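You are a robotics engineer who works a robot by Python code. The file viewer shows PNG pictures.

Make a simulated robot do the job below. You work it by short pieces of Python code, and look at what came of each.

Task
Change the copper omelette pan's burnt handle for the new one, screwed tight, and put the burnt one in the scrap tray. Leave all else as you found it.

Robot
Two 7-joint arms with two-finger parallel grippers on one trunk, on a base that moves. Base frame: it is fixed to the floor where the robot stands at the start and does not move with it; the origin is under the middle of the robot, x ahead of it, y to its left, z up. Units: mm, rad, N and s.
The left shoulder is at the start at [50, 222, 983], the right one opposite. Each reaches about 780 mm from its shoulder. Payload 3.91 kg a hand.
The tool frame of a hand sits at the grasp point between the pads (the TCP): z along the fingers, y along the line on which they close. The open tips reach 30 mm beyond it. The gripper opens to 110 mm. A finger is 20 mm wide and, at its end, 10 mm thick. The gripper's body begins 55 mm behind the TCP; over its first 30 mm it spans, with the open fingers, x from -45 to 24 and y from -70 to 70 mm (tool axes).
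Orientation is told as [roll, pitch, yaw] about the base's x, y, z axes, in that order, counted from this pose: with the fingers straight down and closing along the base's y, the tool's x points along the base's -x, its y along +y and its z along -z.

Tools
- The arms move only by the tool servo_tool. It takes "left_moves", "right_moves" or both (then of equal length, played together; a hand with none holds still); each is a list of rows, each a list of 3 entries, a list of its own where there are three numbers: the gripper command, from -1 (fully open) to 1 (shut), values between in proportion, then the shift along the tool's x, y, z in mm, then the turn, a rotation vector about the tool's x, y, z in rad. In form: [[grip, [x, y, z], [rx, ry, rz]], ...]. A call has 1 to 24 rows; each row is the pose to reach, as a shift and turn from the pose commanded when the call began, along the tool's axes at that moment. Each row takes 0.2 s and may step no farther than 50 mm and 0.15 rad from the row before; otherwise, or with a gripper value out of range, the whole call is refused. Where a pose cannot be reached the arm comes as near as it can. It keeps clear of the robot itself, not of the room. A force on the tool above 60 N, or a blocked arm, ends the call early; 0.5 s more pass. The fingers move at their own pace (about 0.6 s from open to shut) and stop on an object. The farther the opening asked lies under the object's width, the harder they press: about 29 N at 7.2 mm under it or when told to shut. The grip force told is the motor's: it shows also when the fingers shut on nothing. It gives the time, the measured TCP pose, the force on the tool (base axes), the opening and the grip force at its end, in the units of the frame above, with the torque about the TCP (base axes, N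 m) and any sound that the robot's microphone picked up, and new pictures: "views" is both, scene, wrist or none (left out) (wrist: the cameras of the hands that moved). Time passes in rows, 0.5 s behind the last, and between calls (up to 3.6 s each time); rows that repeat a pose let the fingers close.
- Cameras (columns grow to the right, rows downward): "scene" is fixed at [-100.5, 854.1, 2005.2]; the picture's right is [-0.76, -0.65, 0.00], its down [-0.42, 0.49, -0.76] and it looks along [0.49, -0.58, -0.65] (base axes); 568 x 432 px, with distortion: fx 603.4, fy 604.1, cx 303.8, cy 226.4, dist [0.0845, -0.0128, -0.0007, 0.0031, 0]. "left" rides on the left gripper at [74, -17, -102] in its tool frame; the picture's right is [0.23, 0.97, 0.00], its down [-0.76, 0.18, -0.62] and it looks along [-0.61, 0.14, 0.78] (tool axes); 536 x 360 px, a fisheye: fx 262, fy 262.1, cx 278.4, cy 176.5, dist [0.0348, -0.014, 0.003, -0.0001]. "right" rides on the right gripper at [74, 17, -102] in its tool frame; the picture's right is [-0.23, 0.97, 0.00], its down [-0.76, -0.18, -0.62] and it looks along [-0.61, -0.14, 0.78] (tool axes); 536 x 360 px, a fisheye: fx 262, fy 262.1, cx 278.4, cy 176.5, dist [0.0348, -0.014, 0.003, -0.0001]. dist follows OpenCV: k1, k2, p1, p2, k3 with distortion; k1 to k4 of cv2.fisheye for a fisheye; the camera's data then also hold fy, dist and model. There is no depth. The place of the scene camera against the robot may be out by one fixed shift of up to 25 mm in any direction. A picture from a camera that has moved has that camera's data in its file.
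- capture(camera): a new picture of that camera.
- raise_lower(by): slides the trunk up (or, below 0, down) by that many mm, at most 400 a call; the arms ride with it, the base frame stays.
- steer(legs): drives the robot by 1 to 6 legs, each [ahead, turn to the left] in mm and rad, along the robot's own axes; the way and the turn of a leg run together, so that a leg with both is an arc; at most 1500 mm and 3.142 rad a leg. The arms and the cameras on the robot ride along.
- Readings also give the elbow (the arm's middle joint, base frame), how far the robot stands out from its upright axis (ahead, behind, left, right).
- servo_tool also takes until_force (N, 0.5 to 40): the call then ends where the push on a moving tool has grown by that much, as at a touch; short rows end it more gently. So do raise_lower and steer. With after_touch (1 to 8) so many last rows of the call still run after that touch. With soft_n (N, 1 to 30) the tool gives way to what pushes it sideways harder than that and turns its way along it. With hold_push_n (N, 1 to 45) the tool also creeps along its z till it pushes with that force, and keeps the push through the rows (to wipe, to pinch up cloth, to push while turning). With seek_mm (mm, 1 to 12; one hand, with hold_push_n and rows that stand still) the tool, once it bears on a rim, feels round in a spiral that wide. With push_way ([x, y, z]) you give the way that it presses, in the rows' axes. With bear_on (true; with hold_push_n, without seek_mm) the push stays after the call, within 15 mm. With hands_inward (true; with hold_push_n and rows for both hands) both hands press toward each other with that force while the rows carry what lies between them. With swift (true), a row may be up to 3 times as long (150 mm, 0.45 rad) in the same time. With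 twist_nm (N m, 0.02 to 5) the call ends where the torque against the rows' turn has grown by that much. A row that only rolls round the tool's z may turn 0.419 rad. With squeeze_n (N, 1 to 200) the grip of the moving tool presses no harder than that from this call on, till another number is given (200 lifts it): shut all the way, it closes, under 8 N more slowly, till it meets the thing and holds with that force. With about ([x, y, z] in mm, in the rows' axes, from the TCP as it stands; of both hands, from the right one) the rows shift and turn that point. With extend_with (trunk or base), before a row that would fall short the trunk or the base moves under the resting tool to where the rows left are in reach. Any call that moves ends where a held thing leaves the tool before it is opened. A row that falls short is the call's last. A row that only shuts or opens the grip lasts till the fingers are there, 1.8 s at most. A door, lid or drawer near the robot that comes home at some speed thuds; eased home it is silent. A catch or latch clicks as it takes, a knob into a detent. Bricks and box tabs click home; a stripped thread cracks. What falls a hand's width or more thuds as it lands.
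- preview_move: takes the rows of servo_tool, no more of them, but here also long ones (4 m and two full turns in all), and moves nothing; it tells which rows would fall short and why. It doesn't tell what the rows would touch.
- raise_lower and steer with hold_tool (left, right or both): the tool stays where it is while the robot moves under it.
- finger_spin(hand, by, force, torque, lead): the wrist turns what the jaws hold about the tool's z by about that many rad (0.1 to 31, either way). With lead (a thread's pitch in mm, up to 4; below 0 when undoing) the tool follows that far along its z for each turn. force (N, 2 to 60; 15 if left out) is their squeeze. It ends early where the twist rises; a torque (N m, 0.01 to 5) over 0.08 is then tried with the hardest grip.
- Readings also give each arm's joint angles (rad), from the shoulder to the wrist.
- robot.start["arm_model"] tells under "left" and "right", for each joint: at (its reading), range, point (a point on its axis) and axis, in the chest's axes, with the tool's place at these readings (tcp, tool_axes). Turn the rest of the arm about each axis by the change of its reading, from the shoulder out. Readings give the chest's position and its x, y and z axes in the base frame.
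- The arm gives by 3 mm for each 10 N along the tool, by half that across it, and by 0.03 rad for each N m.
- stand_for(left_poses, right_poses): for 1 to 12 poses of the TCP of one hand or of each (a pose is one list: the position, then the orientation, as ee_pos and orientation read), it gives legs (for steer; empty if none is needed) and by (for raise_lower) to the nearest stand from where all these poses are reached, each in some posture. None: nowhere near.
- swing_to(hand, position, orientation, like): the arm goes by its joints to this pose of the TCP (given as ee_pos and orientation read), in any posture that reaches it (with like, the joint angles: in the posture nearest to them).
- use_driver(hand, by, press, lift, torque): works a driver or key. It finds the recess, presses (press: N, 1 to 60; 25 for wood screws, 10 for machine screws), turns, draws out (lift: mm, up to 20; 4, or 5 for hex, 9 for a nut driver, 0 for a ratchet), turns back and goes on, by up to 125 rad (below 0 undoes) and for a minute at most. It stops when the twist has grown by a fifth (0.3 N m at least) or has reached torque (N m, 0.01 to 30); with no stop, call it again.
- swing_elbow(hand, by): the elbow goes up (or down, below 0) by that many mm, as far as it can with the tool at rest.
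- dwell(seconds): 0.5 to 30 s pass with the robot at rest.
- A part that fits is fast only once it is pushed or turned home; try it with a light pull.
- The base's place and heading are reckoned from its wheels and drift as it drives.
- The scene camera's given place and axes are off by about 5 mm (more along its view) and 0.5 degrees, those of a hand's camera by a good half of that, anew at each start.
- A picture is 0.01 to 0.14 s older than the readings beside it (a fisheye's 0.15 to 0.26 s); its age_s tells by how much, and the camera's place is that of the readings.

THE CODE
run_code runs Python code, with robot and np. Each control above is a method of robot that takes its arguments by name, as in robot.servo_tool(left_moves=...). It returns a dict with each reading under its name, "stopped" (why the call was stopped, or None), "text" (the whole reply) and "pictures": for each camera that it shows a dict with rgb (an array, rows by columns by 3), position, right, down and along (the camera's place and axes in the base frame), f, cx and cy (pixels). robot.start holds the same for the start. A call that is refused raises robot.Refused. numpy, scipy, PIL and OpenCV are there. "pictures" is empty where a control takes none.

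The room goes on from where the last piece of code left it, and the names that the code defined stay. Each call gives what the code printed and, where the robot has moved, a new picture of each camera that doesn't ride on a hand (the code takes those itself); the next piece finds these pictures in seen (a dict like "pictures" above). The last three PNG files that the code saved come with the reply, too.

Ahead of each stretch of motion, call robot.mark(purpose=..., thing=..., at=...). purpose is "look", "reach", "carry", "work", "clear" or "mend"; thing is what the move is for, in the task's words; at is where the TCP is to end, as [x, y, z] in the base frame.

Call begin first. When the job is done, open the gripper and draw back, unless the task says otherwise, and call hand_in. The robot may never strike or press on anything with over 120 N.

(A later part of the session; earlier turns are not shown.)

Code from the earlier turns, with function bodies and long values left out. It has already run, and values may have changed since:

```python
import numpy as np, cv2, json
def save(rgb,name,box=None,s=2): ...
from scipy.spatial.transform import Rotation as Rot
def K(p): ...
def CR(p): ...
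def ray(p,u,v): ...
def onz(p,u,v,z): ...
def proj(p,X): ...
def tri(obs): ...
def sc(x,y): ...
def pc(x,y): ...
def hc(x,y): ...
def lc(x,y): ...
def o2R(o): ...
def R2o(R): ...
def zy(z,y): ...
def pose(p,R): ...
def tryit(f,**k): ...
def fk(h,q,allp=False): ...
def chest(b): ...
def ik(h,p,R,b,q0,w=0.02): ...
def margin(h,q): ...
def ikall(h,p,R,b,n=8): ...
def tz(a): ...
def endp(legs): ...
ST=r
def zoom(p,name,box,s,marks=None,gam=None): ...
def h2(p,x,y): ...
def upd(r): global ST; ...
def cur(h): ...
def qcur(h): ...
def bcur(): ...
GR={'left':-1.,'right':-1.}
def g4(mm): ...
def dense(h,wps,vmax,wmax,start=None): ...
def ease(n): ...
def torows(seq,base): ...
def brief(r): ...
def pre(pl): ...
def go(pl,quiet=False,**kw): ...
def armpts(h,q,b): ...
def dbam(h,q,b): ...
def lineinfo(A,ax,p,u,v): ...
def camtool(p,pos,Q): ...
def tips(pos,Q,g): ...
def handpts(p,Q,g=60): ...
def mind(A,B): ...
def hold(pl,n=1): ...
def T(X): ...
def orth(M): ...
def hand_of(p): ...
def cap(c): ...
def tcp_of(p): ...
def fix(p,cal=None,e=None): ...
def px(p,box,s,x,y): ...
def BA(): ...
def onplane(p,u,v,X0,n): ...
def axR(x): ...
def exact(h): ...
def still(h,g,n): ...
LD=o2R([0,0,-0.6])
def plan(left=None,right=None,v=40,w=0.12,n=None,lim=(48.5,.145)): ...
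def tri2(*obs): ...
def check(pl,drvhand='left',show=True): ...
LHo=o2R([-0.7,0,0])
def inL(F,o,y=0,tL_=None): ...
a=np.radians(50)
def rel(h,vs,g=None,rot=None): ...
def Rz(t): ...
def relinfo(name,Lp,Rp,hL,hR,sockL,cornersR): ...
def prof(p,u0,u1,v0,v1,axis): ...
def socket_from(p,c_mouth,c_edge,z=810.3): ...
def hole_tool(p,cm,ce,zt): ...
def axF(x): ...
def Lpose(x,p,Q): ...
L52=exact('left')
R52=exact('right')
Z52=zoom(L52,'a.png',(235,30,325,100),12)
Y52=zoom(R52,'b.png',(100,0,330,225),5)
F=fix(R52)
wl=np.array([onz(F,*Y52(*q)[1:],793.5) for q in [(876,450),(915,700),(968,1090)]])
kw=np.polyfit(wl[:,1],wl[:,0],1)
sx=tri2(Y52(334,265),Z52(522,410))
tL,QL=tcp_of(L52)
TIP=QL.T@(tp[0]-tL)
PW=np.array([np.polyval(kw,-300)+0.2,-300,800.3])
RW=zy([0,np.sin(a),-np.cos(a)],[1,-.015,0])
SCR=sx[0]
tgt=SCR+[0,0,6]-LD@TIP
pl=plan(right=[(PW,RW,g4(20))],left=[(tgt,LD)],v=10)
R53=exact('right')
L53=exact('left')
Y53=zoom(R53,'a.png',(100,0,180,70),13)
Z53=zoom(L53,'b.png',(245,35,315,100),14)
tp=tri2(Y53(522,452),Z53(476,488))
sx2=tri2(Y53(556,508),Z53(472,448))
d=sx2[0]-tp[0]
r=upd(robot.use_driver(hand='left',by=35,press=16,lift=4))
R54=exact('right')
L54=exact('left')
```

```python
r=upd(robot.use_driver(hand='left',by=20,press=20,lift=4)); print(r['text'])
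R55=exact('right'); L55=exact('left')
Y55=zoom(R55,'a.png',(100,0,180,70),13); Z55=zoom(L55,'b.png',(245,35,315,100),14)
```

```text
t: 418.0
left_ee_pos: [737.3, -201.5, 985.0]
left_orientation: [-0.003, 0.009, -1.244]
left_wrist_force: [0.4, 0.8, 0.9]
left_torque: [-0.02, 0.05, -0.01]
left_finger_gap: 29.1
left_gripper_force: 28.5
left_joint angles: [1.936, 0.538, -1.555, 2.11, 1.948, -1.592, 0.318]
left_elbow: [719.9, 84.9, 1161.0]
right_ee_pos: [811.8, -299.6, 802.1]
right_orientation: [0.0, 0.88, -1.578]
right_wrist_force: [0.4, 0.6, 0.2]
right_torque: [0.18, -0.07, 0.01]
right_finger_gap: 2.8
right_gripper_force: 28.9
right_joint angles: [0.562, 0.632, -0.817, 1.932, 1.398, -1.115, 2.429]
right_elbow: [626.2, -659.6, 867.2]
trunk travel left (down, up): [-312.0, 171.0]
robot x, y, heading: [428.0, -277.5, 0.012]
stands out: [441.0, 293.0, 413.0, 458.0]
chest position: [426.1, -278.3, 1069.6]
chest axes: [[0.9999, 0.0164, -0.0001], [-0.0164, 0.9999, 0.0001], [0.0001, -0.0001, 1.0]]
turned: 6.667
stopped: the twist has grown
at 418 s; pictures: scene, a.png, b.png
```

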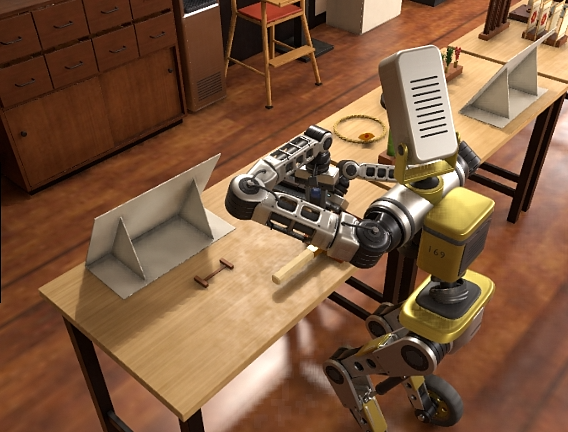

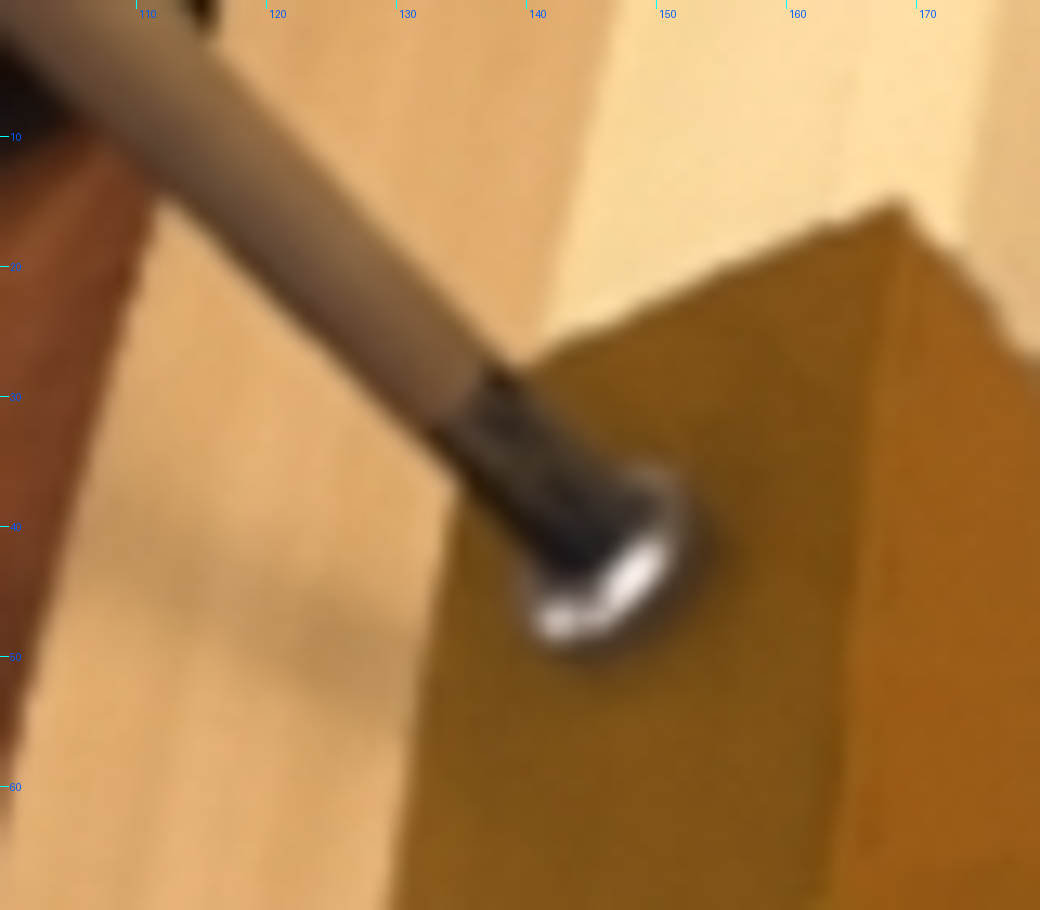

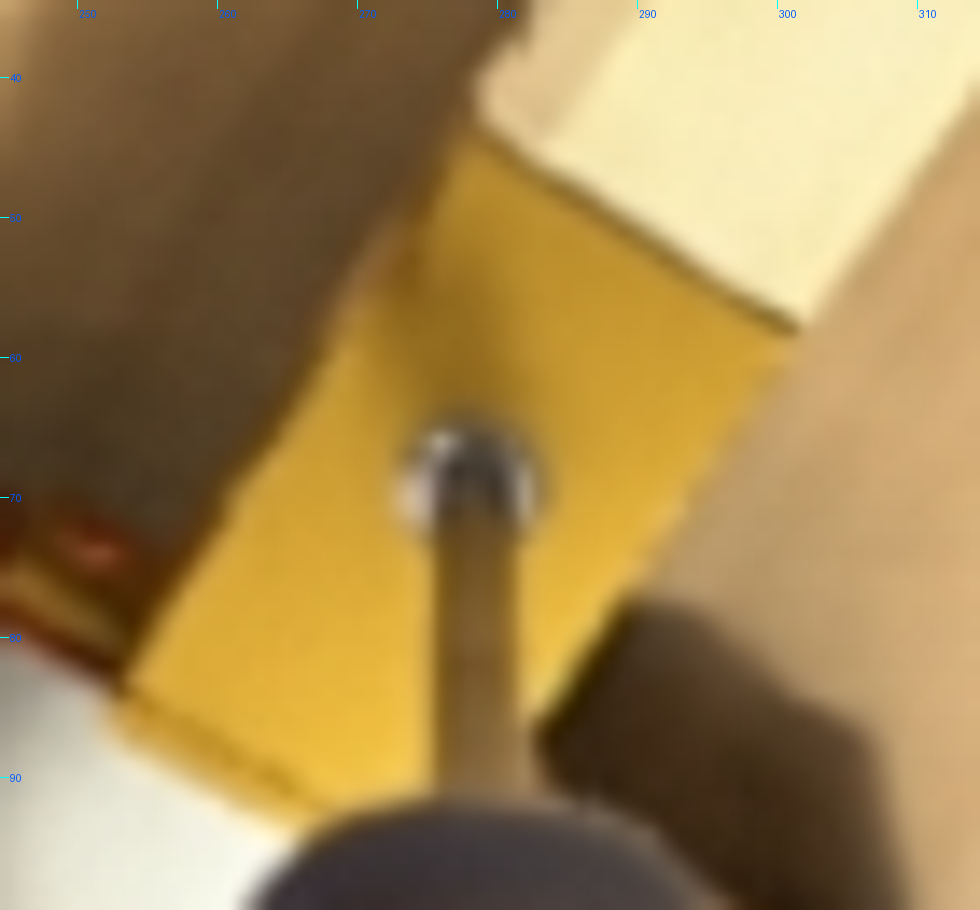

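```python
TIPn=[-2.5,0.5,172.]
rows=still('left',1,5)+[[1,[0,0,0],[0,0,0.022*i]] for i in range(1,20)]
o0=ST['left_orientation']
r=upd(robot.servo_tool(left_moves=rows,hold_push_n=20,twist_nm=0.65,about=TIPn)); print(r['text']); print(o0)
R56=exact('right'); L56=exact('left')
Y56=zoom(R56,'a.png',(100,0,180,70),13); Z56=zoom(L56,'b.png',(235,35,325,230),5)
```

```text
t: 421.2
left_ee_pos: [737.4, -202.0, 985.0]
left_orientation: [-0.001, 0.013, -1.364]
left_wrist_force: [-0.3, -0.1, -0.2]
left_torque: [0.0, 0.04, 0.21]
left_finger_gap: 29.1
left_gripper_force: 28.8
left_joint angles: [1.916, 0.534, -1.538, 2.108, 1.939, -1.609, 0.206]
left_elbow: [720.6, 83.3, 1160.3]
right_ee_pos: [811.6, -299.9, 802.1]
right_orientation: [0.0, 0.88, -1.58]
right_wrist_force: [-0.3, -1.3, 1.1]
right_torque: [0.22, -0.04, -0.05]
right_finger_gap: 2.8
right_gripper_force: 29.2
right_joint angles: [0.56, 0.632, -0.815, 1.934, 1.398, -1.114, 2.431]
right_elbow: [627.6, -661.6, 867.0]
left joints allow a turn about the tool's z of: [3.316, -3.491]
trunk travel left (down, up): [-312.0, 171.0]
robot x, y, heading: [428.0, -277.5, 0.012]
stands out: [441.0, 293.0, 412.0, 458.0]
chest position: [426.1, -278.4, 1069.5]
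chest axes: [[0.9999, 0.0163, 0.0], [-0.0163, 0.9999, 0.0001], [0.0, -0.0001, 1.0]]
stopped in row 13 (left hand): the torque grew by the amount asked; the commanded pose is now the measured one
[np.float64(-0.0015327927961079624), np.float64(0.010459613937631174), np.float64(-1.2428852656856533)]
at 421 s; pictures: scene, a.png, b.png
```

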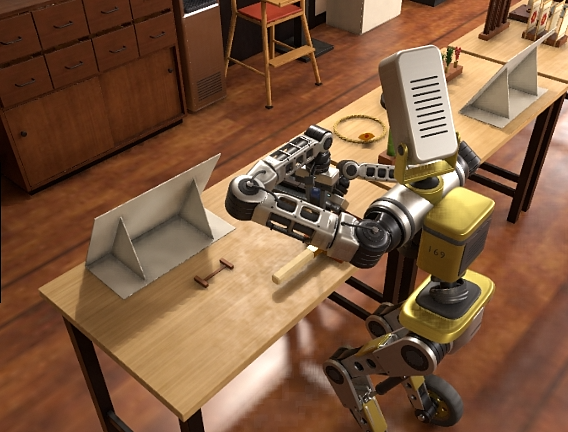

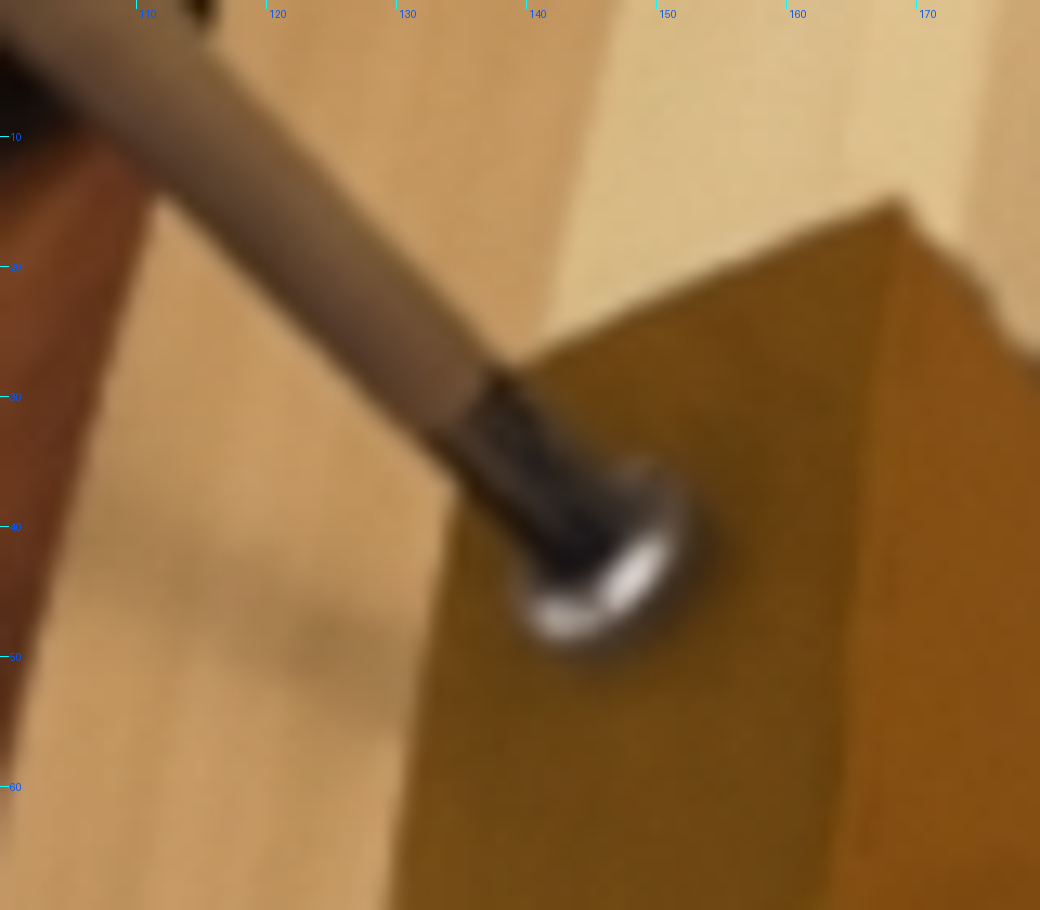

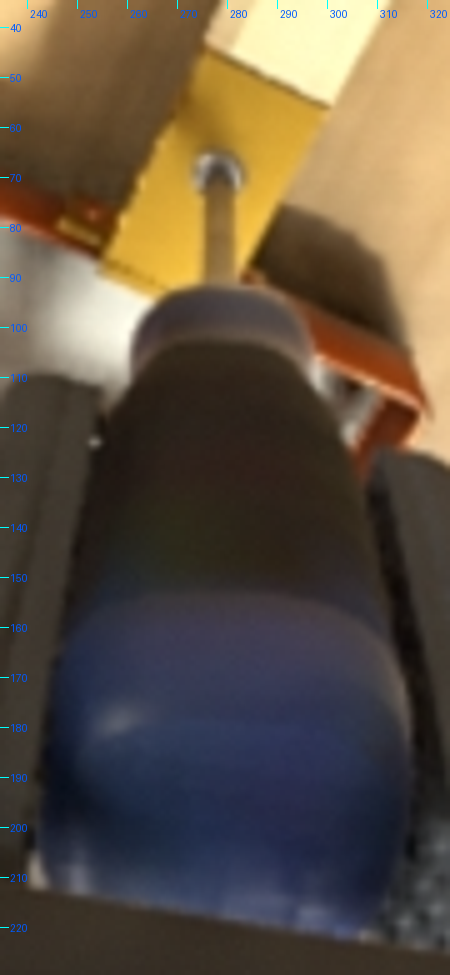

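```python
pL,QL=cur('left'); pR,QR=cur('right')
def Rtarget(pL_,QL_,x0=-1.5,y0=0.,sx=-0.012,sy=0.,z0=23.):
    d=QL_@np.array([sx,sy,1.]); d/=np.linalg.norm(d); Qd=zy(d,QL_[:,1]); t=0.065
    zr=Qd[:,1]*np.cos(t)+d*np.sin(t); xr=d*np.cos(t)-Qd[:,1]*np.sin(t); Q=np.array([xr,np.cross(zr,xr),zr]).T
    return pL_+QL_@np.array([x0,y0,z0])-zr*17.3,Q
LHpos=np.array([825,-255,975.]); pt,Rt=Rtarget(LHpos,LHo); print(pt,R2o(Rt))
midR=Rt@Rot.from_rotvec([0,0,np.pi/2]).as_matrix()
g=g4(26)
pl0={'left':[(pL+[0,0,4],QL,1),(pL+[0,0,13],QL,1)],'right':[(pR,QR,g)]*2}
ST['left_ee_pos']=list(pL+[0,0,13]); GR['right']=g
p2=plan(left=[(pL+[0,2,30],o2R([0,0,-1.1])),(np.array([770,-200,1012.]),o2R([-.08,0,-.55])),(np.array([805,-215,1000.]),o2R([-.35,0,-.15])),(LHpos,LHo)],
        right=[(pR+[0,-18,45],QR,g4(30)),(np.array([825,-395,965.]),midR,g4(44)),(pt-Rt[:,2]*60,Rt,g4(50))],n=22,lim=(60,.22))
ST['left_ee_pos']=list(pL)
pl={h:pl0[h]+p2[h] for h in pl0}; check(pl); r=pre(pl)
```

```text
[ 826.487 -282.297  969.389] [-0.013 -0.806  1.588]
(85, 0.39, 0, 0.57, 0, array([ 737., -202.,  817.]))
(88, 0.38, 0, 0.57, 0, array([ 737., -202.,  826.]))
(89, 0.38, 0, 0.55, 0, array([ 737., -202.,  827.]))
(95, 0.38, 0, 0.5, 0, array([ 738., -202.,  832.]))
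(109, 0.38, 0, 0.48, 0, array([ 738., -202.,  839.]))
(112, 0.38, 0, 0.46, 0, array([ 738., -202.,  843.]))
(112, 0.39, 0, 0.46, 0, array([ 738., -203.,  843.]))
(116, 0.4, 0, 0.47, 0, array([ 740., -204.,  843.]))
(124, 0.41, 0, 0.48, 0, array([ 743., -205.,  843.]))
(134, 0.42, 0, 0.48, 0, array([ 748., -207.,  842.]))
(142, 0.43, 0, 0.49, 0, array([ 753., -208.,  842.]))
(141, 0.44, 0, 0.5, 0, array([ 759., -210.,  842.]))
(134, 0.45, 0, 0.5, 0, array([ 764., -214.,  842.]))
(127, 0.49, 0, 0.49, 0, array([ 768., -223.,  841.]))
(122, 0.53, 0, 0.47, 0, array([ 774., -233.,  841.]))
(113, 0.57, 0, 0.46, 0, array([ 780., -245.,  841.]))
(103, 0.6, 0, 0.44, 0, array([ 787., -256.,  840.]))
(93, 0.61, 0, 0.43, 0, array([ 794., -269.,  840.]))
(83, 0.6, 0, 0.42, 0, array([ 800., -284.,  840.]))
(70, 0.6, 0, 0.42, 0, array([ 807., -304.,  841.]))
(55, 0.59, 0, 0.41, 0, array([ 813., -325.,  842.]))
(40, 0.58, 0, 0.41, 0, array([ 820., -347.,  843.]))
(33, 0.58, 0, 0.42, 0, array([ 824., -361.,  844.]))
(30, 0.57, 0, 0.42, 0, array([ 825., -365.,  844.]))
{'left': array([ 1.731,  0.718, -1.59 ,  1.938,  1.999, -0.96 ,  1.12 ]), 'right': array([ 1.016,  0.547, -0.58 ,  1.975,  1.638, -1.588, -0.351])}
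24 rows
right hand would fall short: row 24 (row 24: joint 5, 7 at its end (1 is at the shoulder); short by 3.0 mm and 2.129 rad; another posture of the arm reaches the last pose; with extend_with the robot looks for a place from which the rows are in reach)
at 421 s; pictures: scene
```

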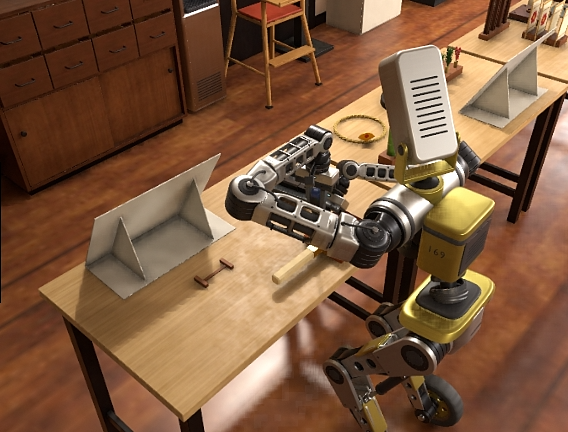

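```python
def torows(seq,base):
    p0,Q0=base; out=[]; prev=np.zeros(3)
    for p,Q,g in seq:
        v=Rot.from_matrix(Q0.T@Q).as_rotvec(); n=np.linalg.norm(v)
        if n>1:
            v2=v*(1-2*np.pi/n)
            if np.linalg.norm(v2-prev)<np.linalg.norm(v-prev): v=v2
        prev=v; out.append([float(np.clip(g,-1,1)),[float(x) for x in Q0.T@(p-p0)],[float(x) for x in v]])
    return out
r=pre(pl)
if 'every row' in r['text']:
    robot.mark(purpose='carry',thing='screwdriver',at=[825,-255,975])
    go({h:s[:2] for h,s in pl.items()},quiet=True)
    exact('left'); exact('right')
    go(hold({h:s[2:] for h,s in pl.items()}),swift=True)
    L57=exact('left'); R57=exact('right'); save(L57['rgb'],'a.png'); save(R57['rgb'],'b.png')
```

```text
24 rows
every row is in reach
t: 426.8
left_ee_pos: [821.8, -253.6, 975.4]
left_orientation: [-0.699, -0.001, 0.001]
left_wrist_force: [-0.4, -0.4, -1.1]
left_torque: [0.03, -0.04, 0.02]
left_finger_gap: 29.1
left_gripper_force: 28.8
left_joint angles: [1.724, 0.723, -1.578, 1.944, 1.993, -0.97, 1.127]
left_elbow: [704.8, 130.5, 1107.1]
right_ee_pos: [825.1, -325.7, 1010.2]
right_orientation: [-0.023, -0.807, 1.6]
right_wrist_force: [0.5, 0.0, -0.6]
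right_torque: [0.02, 0.02, 0.01]
right_finger_gap: 49.6
right_gripper_force: 0.1
right_joint angles: [1.014, 0.552, -0.578, 1.979, 1.642, -1.587, -0.36]
right_elbow: [711.7, -643.4, 944.4]
left joints allow a turn about the tool's z of: [4.189, -2.443]
right joints allow a turn about the tool's z of: [3.316, -2.618]
chest position: [426.0, -278.2, 1069.8]
at 427 s; pictures: scene, a.png, b.png
```

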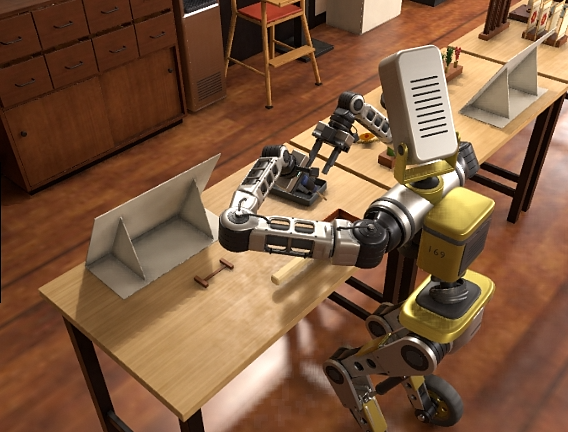

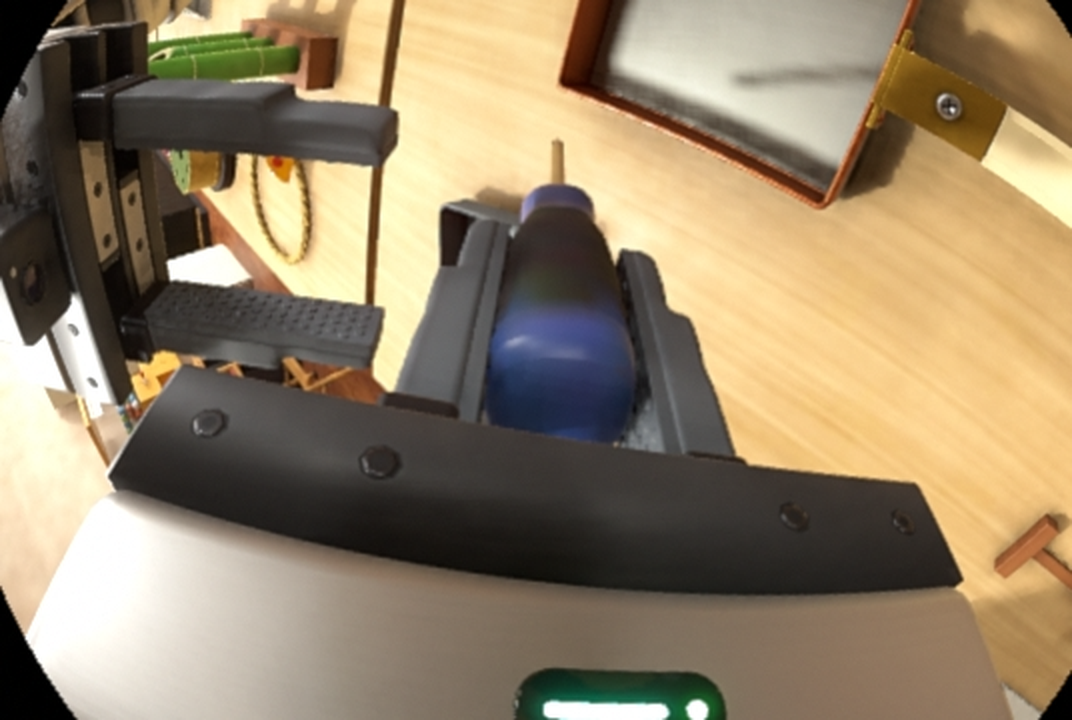

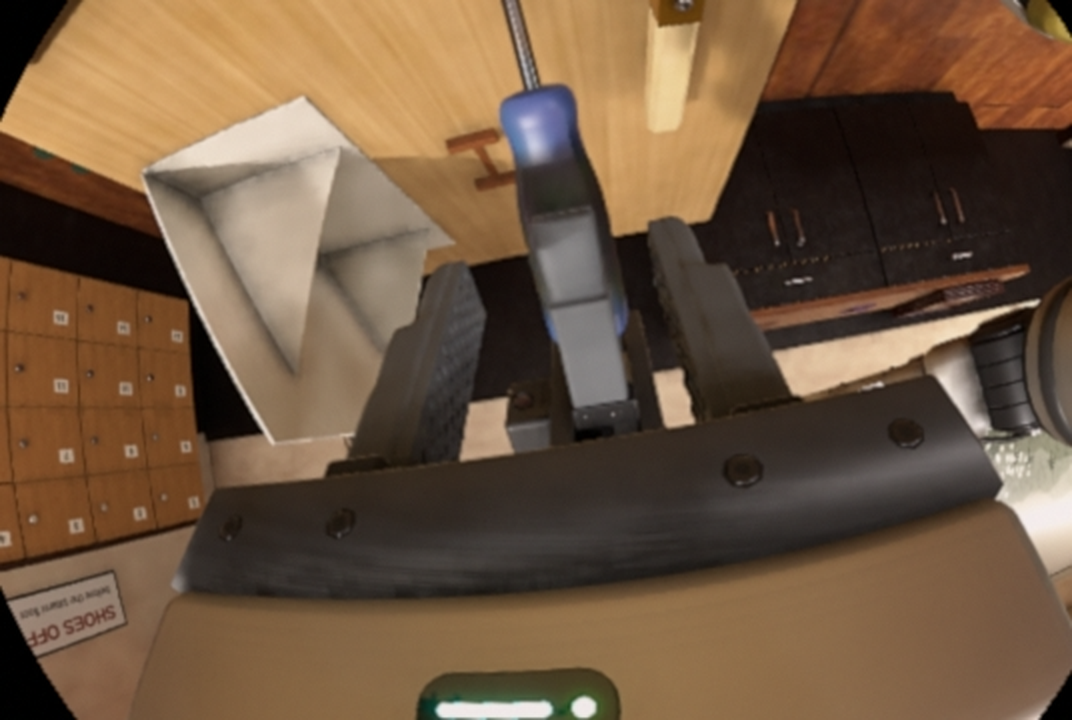

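```python
exact('left'); exact('right')
print(cur('left')[0], R2o(cur('left')[1])); print(cur('right')[0], R2o(cur('right')[1]))
pt,Rt=Rtarget(*cur('left')); print(pt,R2o(Rt), GR, LHo)
pL=cap('left'); pR=cap('right'); pS=robot.capture(camera='scene')['pictures']['scene']
save(pL['rgb'],'L58.png'); save(pR['rgb'],'R58.png'); save(pS['rgb'],'S58.png')
```

```text
[ 825.153 -253.837  976.871] [-0.699  0.002  0.   ]
[ 824.541 -326.057 1009.909] [-0.019 -0.806  1.598]
[ 826.634 -281.13   971.24 ] [-0.011 -0.806  1.586] {'left': 1.0, 'right': 0.09090909090909094} [[-1.     0.     0.   ]
 [ 0.     0.765 -0.644]
 [ 0.    -0.644 -0.765]]
at 427 s; pictures: L58.png, R58.png, S58.png
```

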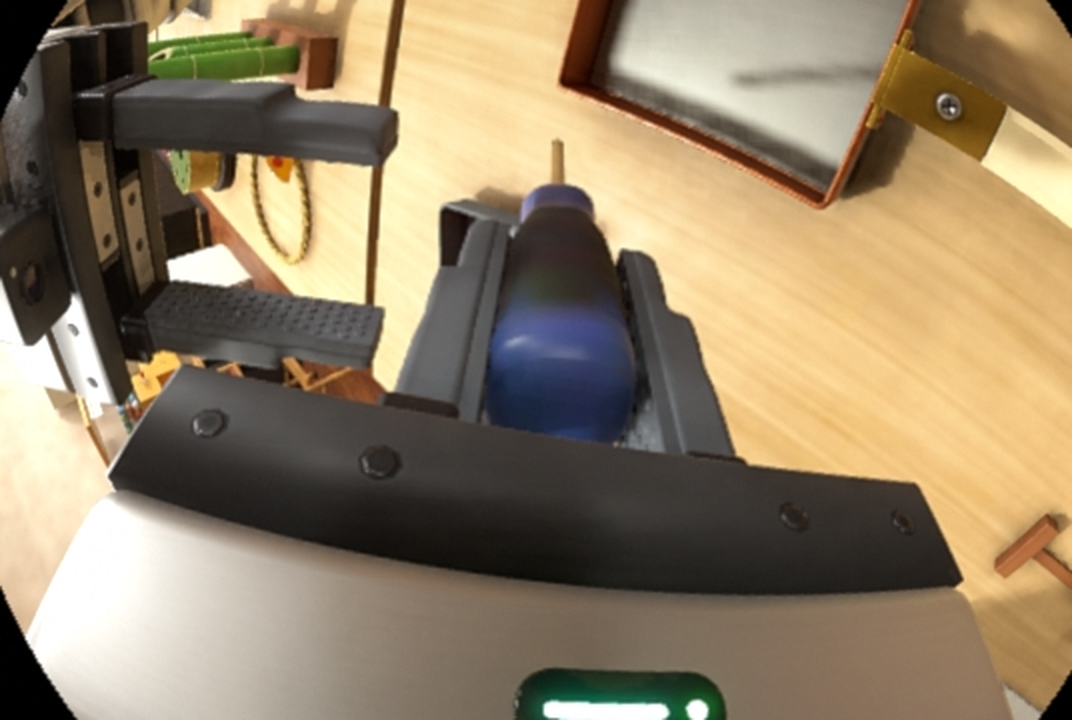

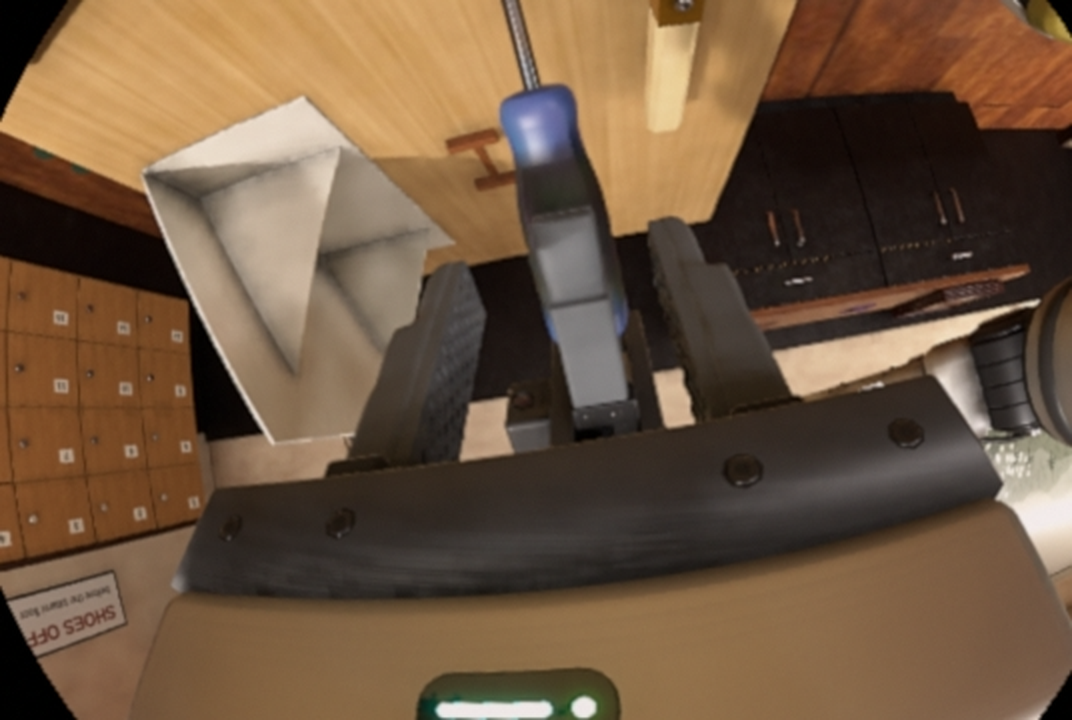

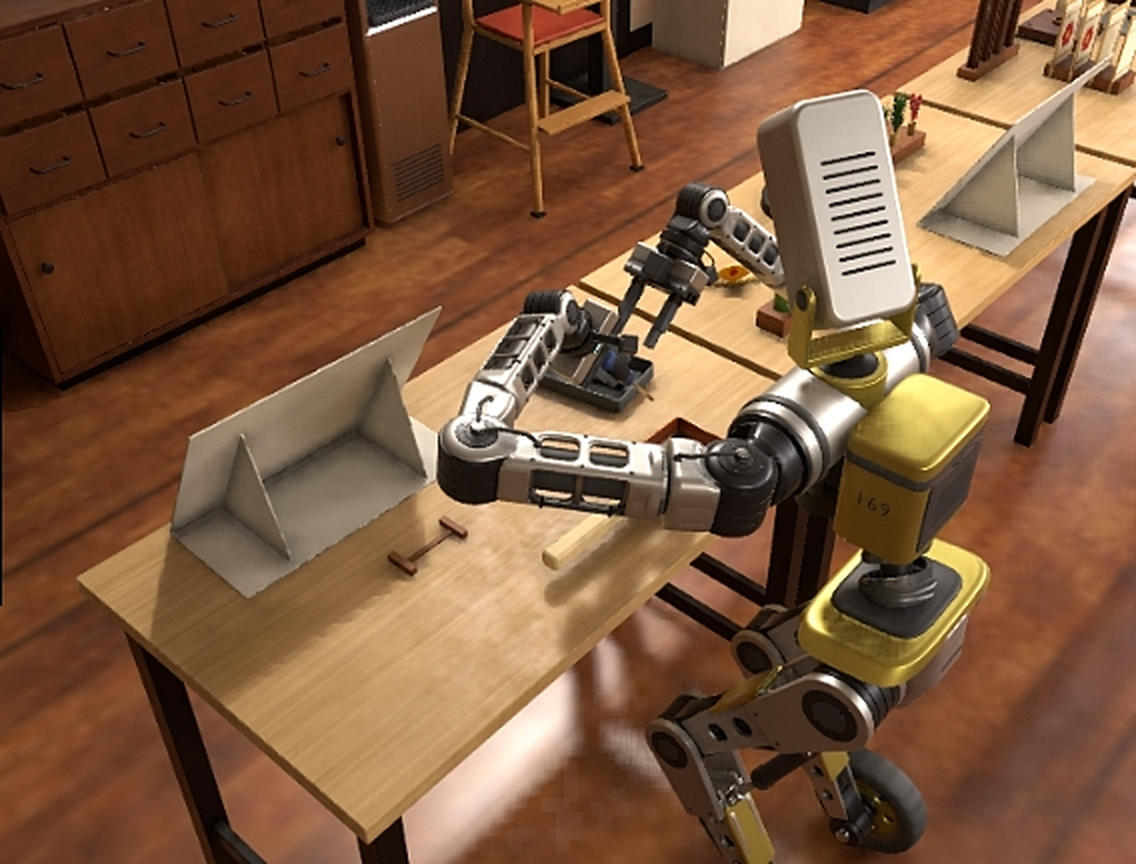

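```python
robot.mark(purpose='reach',thing='screwdriver',at=[float(x) for x in pt])
r=go(plan(right=[(pt-Rt[:,2]*22,Rt,g4(46))],v=20))
if not r['stopped']:
    r=go(plan(right=[(pt,Rt,g4(46))],v=10),until_force=4)
    if not r['stopped']:
        r=upd(robot.servo_tool(right_moves=still('right',1,3))); GR['right']=1; brief(r)
pL=cap('left'); pR=cap('right')
save(pL['rgb'],'L59.png'); save(pR['rgb'],'R59.png')
```

```text
t: 427.9
left_ee_pos: [821.8, -253.5, 975.4]
left_orientation: [-0.699, -0.001, 0.001]
left_wrist_force: [0.2, 0.4, -0.8]
left_torque: [0.03, -0.01, 0.03]
left_finger_gap: 29.1
left_gripper_force: 29.2
left_joint angles: [1.724, 0.723, -1.578, 1.943, 1.993, -0.97, 1.127]
left_elbow: [704.8, 130.5, 1107.1]
right_ee_pos: [827.3, -297.1, 987.2]
right_orientation: [-0.007, -0.805, 1.582]
right_wrist_force: [-0.4, -0.4, 0.1]
right_torque: [0.04, 0.0, 0.03]
right_finger_gap: 46.2
right_gripper_force: 0.1
right_joint angles: [0.986, 0.492, -0.649, 1.969, 1.552, -1.534, -0.342]
right_elbow: [712.1, -623.8, 934.3]
right joints allow a turn about the tool's z of: [3.316, -2.618]
chest position: [426.1, -278.3, 1069.8]
t: 429.4
left_ee_pos: [821.8, -253.5, 975.3]
left_orientation: [-0.699, 0.001, 0.001]
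left_wrist_force: [-0.1, 0.3, -1.0]
left_torque: [0.05, 0.01, 0.01]
left_finger_gap: 29.1
left_gripper_force: 28.7
left_joint angles: [1.724, 0.723, -1.578, 1.943, 1.993, -0.97, 1.127]
left_elbow: [704.8, 130.5, 1107.1]
right_ee_pos: [827.9, -282.8, 970.8]
right_orientation: [-0.007, -0.805, 1.582]
right_wrist_force: [-0.3, 0.4, 0.6]
right_torque: [-0.05, 0.01, 0.03]
right_finger_gap: 46.2
right_gripper_force: 0.1
right_joint angles: [0.962, 0.466, -0.688, 1.963, 1.501, -1.501, -0.347]
right_elbow: [714.9, -617.3, 925.7]
right joints allow a turn about the tool's z of: [3.316, -2.618]
chest position: [426.1, -278.3, 1069.8]
t: 430.4
left_ee_pos: [824.8, -252.9, 976.8]
left_orientation: [-0.695, -0.005, -0.001]
left_wrist_force: [3.8, 0.3, -1.6]
left_mean force: [3.14, 0.32, -1.12]
left_torque: [0.13, -0.15, -0.04]
left_finger_gap: 29.1
left_gripper_force: 28.5
left_joint angles: [1.726, 0.721, -1.58, 1.943, 1.988, -0.972, 1.126]
left_elbow: [704.8, 130.5, 1107.1]
right_ee_pos: [825.2, -280.3, 970.8]
right_orientation: [-0.007, -0.811, 1.585]
right_wrist_force: [-2.9, 0.2, 0.5]
right_mean force: [-3.46, -0.26, 0.41]
right_torque: [-0.04, 0.15, 0.11]
right_finger_gap: 32.6
right_gripper_force: 29.3
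right_joint angles: [0.956, 0.468, -0.686, 1.97, 1.503, -1.497, -0.347]
right_elbow: [710.1, -616.9, 925.1]
right joints allow a turn about the tool's z of: [3.316, -2.618]
chest position: [426.1, -278.3, 1069.8]
at 430 s; pictures: scene, L59.png, R59.png
```

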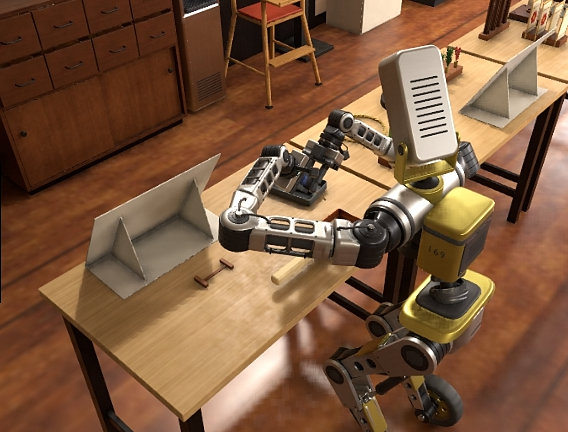

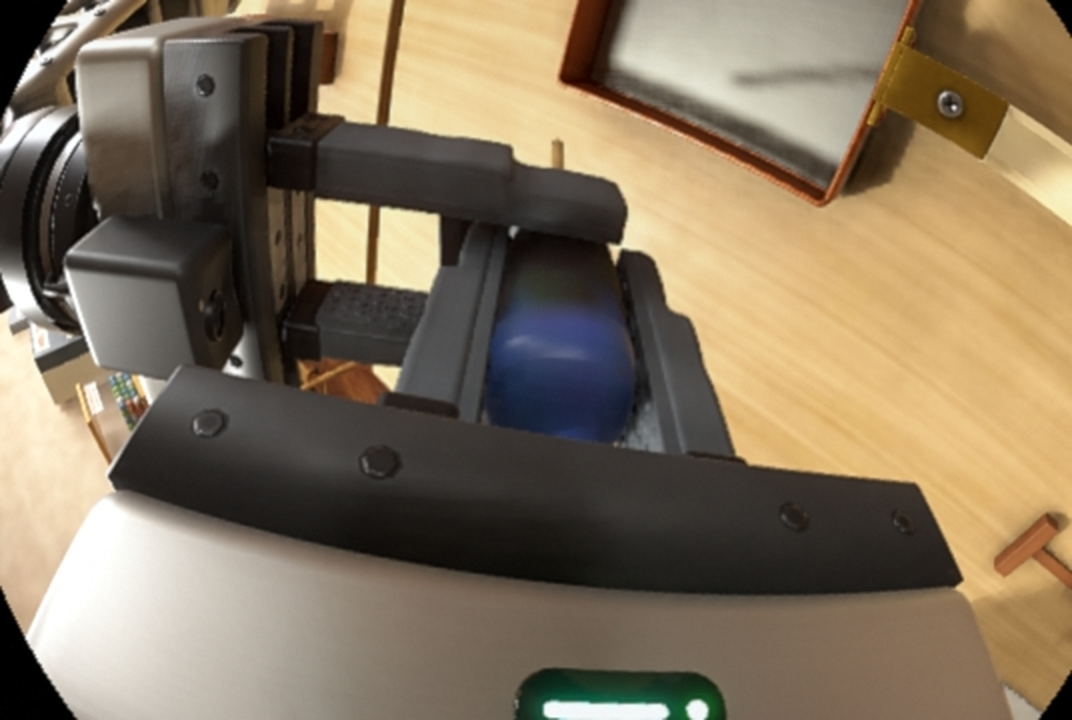

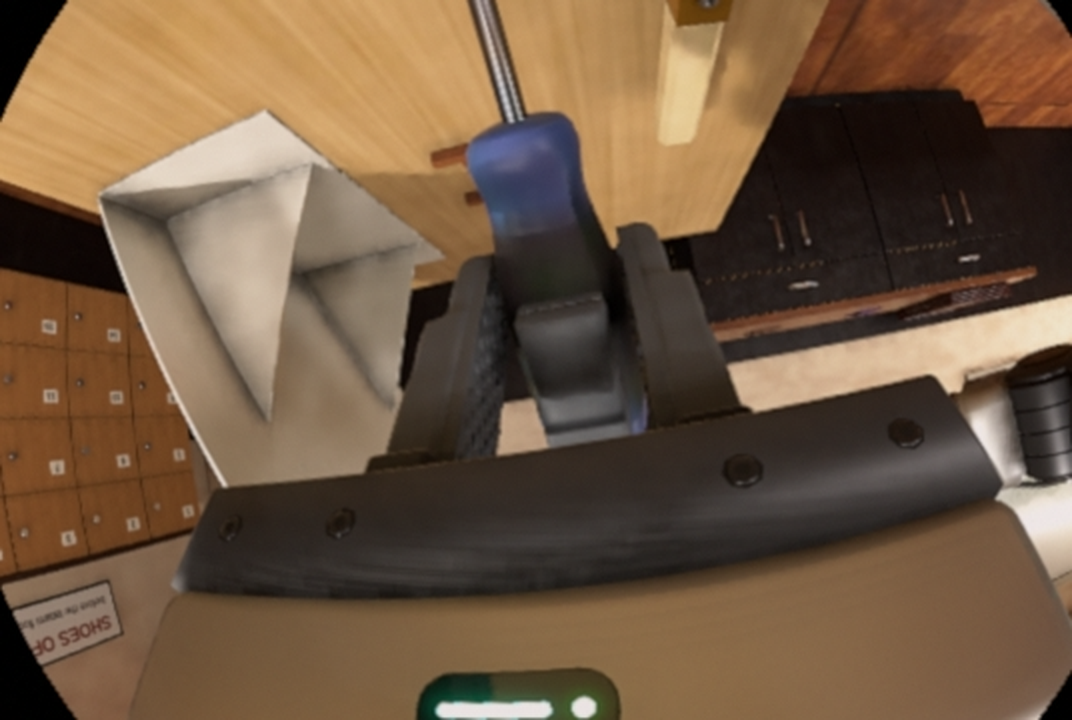

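```python
exact('left')
pl_,Ql_=cur('left')
robot.mark(purpose='clear',thing='screwdriver',at=[float(x) for x in pl_-Ql_[:,2]*85])
g=g4(47)
rows=[[g,[0,0,0],[0,0,0]]]*2+[[g,[0,0,-d],[0,0,0]] for d in (8,30,58,85)]
r=upd(robot.servo_tool(left_moves=rows)); GR['left']=g; brief(r)
pL=exact('left'); pR=exact('right')
save(pL['rgb'],'L60.png'); save(pR['rgb'],'R60.png')
Rp=o2R([0,0,-0.055])
pr_,Qr_=cur('right')
print(pr_,Rp)
plR=plan(right=[(np.array([1018,-579,850.]),Rp,1)],left=[(np.array([790,70,1000.]),LHo,-1)],v=40,w=0.12)
x=pre(plR); print(x['text'][:800] if isinstance(x,dict) else x)
check(plR,None)
```

```text
t: 432.2
left_ee_pos: [823.9, -196.6, 1040.8]
left_orientation: [-0.702, 0.001, -0.001]
left_wrist_force: [0.1, -0.3, 0.1]
left_torque: [0.0, -0.02, -0.01]
left_finger_gap: 47.2
left_gripper_force: 0.0
left_joint angles: [1.81, 0.86, -1.478, 1.909, 2.161, -1.161, 1.026]
left_elbow: [672.4, 163.3, 1121.1]
right_ee_pos: [827.0, -282.4, 970.1]
right_orientation: [-0.009, -0.813, 1.585]
right_wrist_force: [0.4, -0.3, 0.7]
right_torque: [0.01, -0.03, 0.0]
right_finger_gap: 32.6
right_gripper_force: 28.3
right_joint angles: [0.949, 0.469, -0.689, 1.967, 1.494, -1.491, -0.356]
right_elbow: [711.2, -617.7, 926.4]
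left joints allow a turn about the tool's z of: [4.189, -2.443]
chest position: [426.1, -278.7, 1072.5]
[ 827.282 -281.026  970.5  ] [[-0.998  0.055  0.   ]
 [ 0.055  0.998  0.   ]
 [ 0.     0.    -1.   ]]
17 rows
every row is in reach
every row is in reach
(59, 0.61, 0, 0.51, 0, None)
(80, 0.6, 0, 0.5, 0, None)
(106, 0.58, 0, 0.48, 0, None)
(134, 0.57, 0, 0.46, 0, None)
(163, 0.57, 0, 0.44, 0, None)
(193, 0.57, 0, 0.42, 0, None)
(224, 0.57, 0, 0.39, 0, None)
(257, 0.58, 0, 0.37, 0, None)
(290, 0.59, 0, 0.34, 0, None)
(325, 0.59, 0, 0.32, 0, None)
(361, 0.58, 0, 0.29, 0, None)
(398, 0.54, 0, 0.27, 0, None)
(437, 0.51, 0, 0.25, 0, None)
(473, 0.48, 0, 0.24, 0, None)
(470, 0.44, 0, 0.24, 0, None)
(468, 0.42, 0, 0.24, 0, None)
(467, 0.42, 0, 0.25, 0, None)
{'left': array([ 1.705,  1.483, -1.476,  1.734,  2.297, -1.591,  0.326]), 'right': array([ 1.233,  0.519, -0.886,  0.899,  1.015, -1.76 ,  0.294])}
at 432 s; pictures: scene, L60.png, R60.png
```

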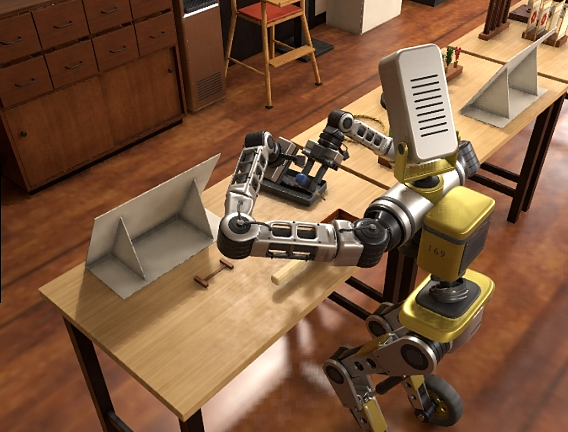

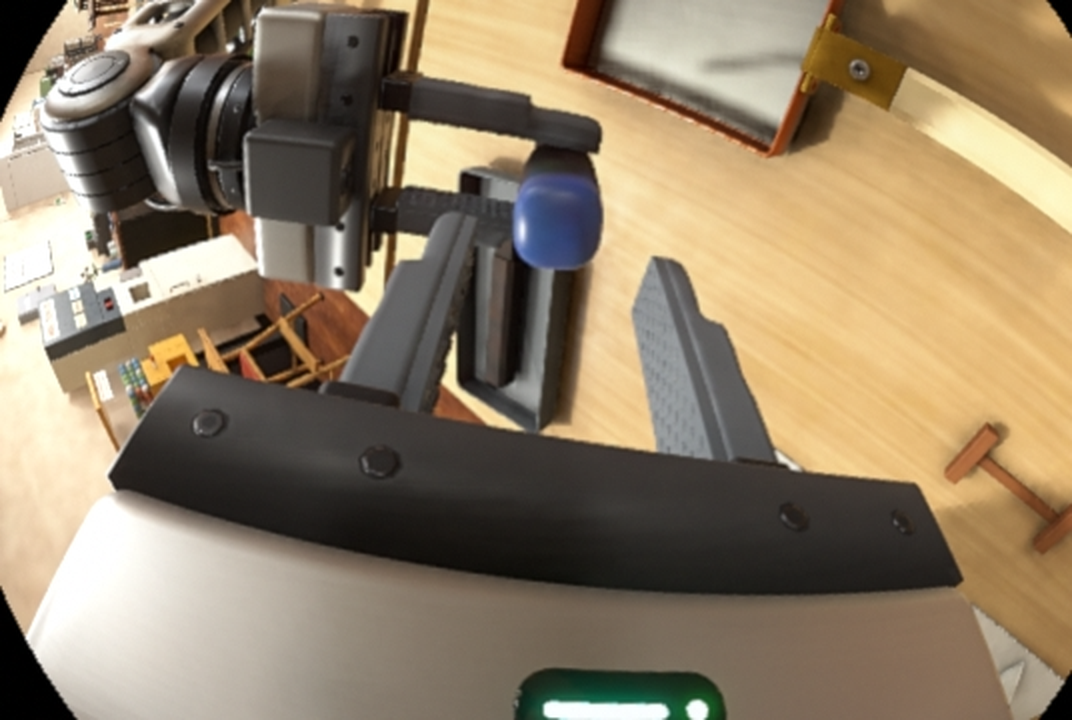

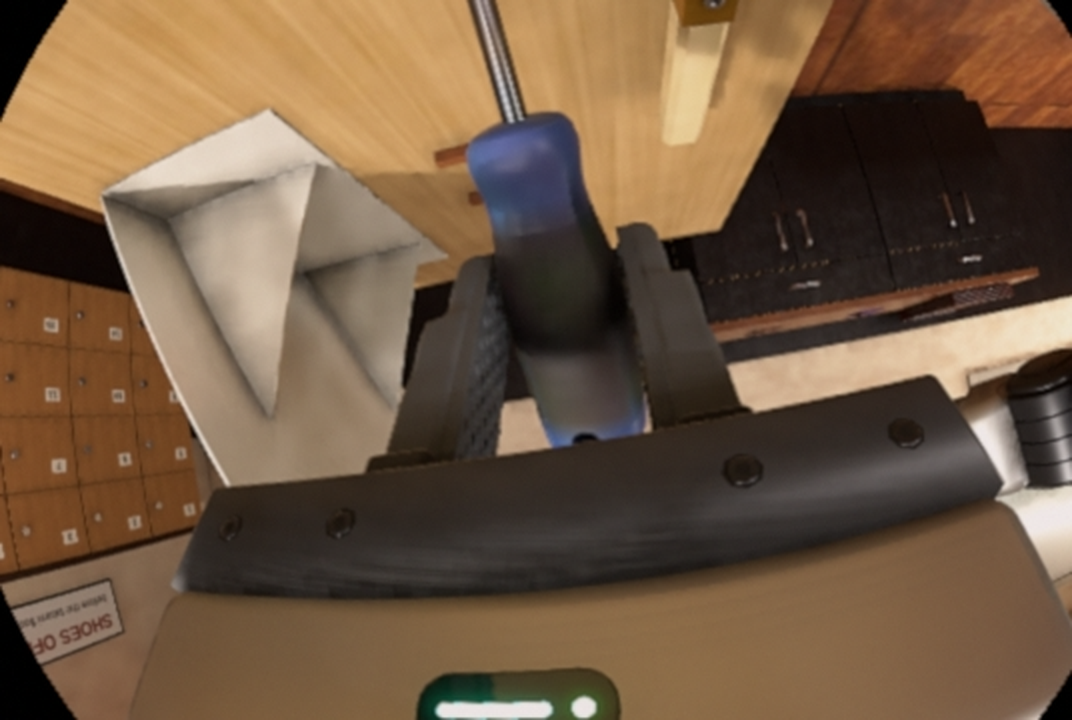

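```python
plR=plan(right=[(np.array([930,-440,925.]),Rot.from_matrix(Qr_).__mul__(Rot.from_rotvec(0.55*Rot.from_matrix(Qr_.T@Rp).as_rotvec())).as_matrix(),1),(np.array([1012,-572,860.]),Rp,1),(np.array([1018,-579,812.]),Rp,1)],left=[(np.array([790,40,1030.]),LHo,-1)],v=36,w=0.11)
for s in plR['right']:
    print(s[0].round(), (s[0]+s[1]@np.array([149,0,27.])).round(), (s[0]+s[1]@np.array([0,0,30.])).round())
x=pre(plR)
x=pre(plan(right=[(np.array([1018,-579,789.]),Rp,1)]))
zoom(seen['scene'],'Z.png',(250,130,420,260),6)
```

```text
[ 830. -285.  970.] [ 828. -369.  844.] [ 830. -263.  949.]
[ 837. -295.  968.] [ 827. -382.  844.] [ 838. -274.  947.]
[ 848. -313.  964.] [ 826. -403.  844.] [ 850. -293.  942.]
[ 860. -331.  960.] [ 824. -422.  845.] [ 863. -312.  937.]
[ 871. -348.  955.] [ 822. -440.  845.] [ 875. -331.  931.]
[ 883. -366.  950.] [ 821. -457.  846.] [ 887. -350.  925.]
[ 894. -384.  944.] [ 820. -472.  846.] [ 899. -369.  919.]
[ 906. -402.  938.] [ 819. -486.  847.] [ 911. -388.  912.]
[ 917. -420.  932.] [ 819. -498.  848.] [ 922. -408.  905.]
[ 929. -438.  926.] [ 820. -510.  848.] [ 934. -427.  898.]
[ 940. -457.  920.] [ 823. -521.  849.] [ 945. -448.  891.]
[ 953. -478.  914.] [ 827. -533.  850.] [ 958. -470.  885.]
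[ 966. -499.  907.] [ 833. -544.  851.] [ 970. -493.  878.]
[ 979. -520.  900.] [ 840. -554.  851.] [ 982. -516.  870.]
[ 991. -540.  891.] [ 847. -562.  849.] [ 993. -537.  861.]
[1001. -556.  880.] [ 854. -566.  845.] [1003. -554.  850.]
[1009. -568.  867.] [ 861. -566.  837.] [1010. -568.  837.]
[1015. -576.  844.] [ 866. -567.  817.] [1015. -576.  814.]
[1017. -578.  820.] [ 869. -570.  793.] [1017. -578.  790.]
[1018. -579.  812.] [ 869. -571.  785.] [1018. -579.  782.]
20 rows
every row is in reach
17 rows
every row is in reach
at 432 s; pictures: scene, Z.png
```

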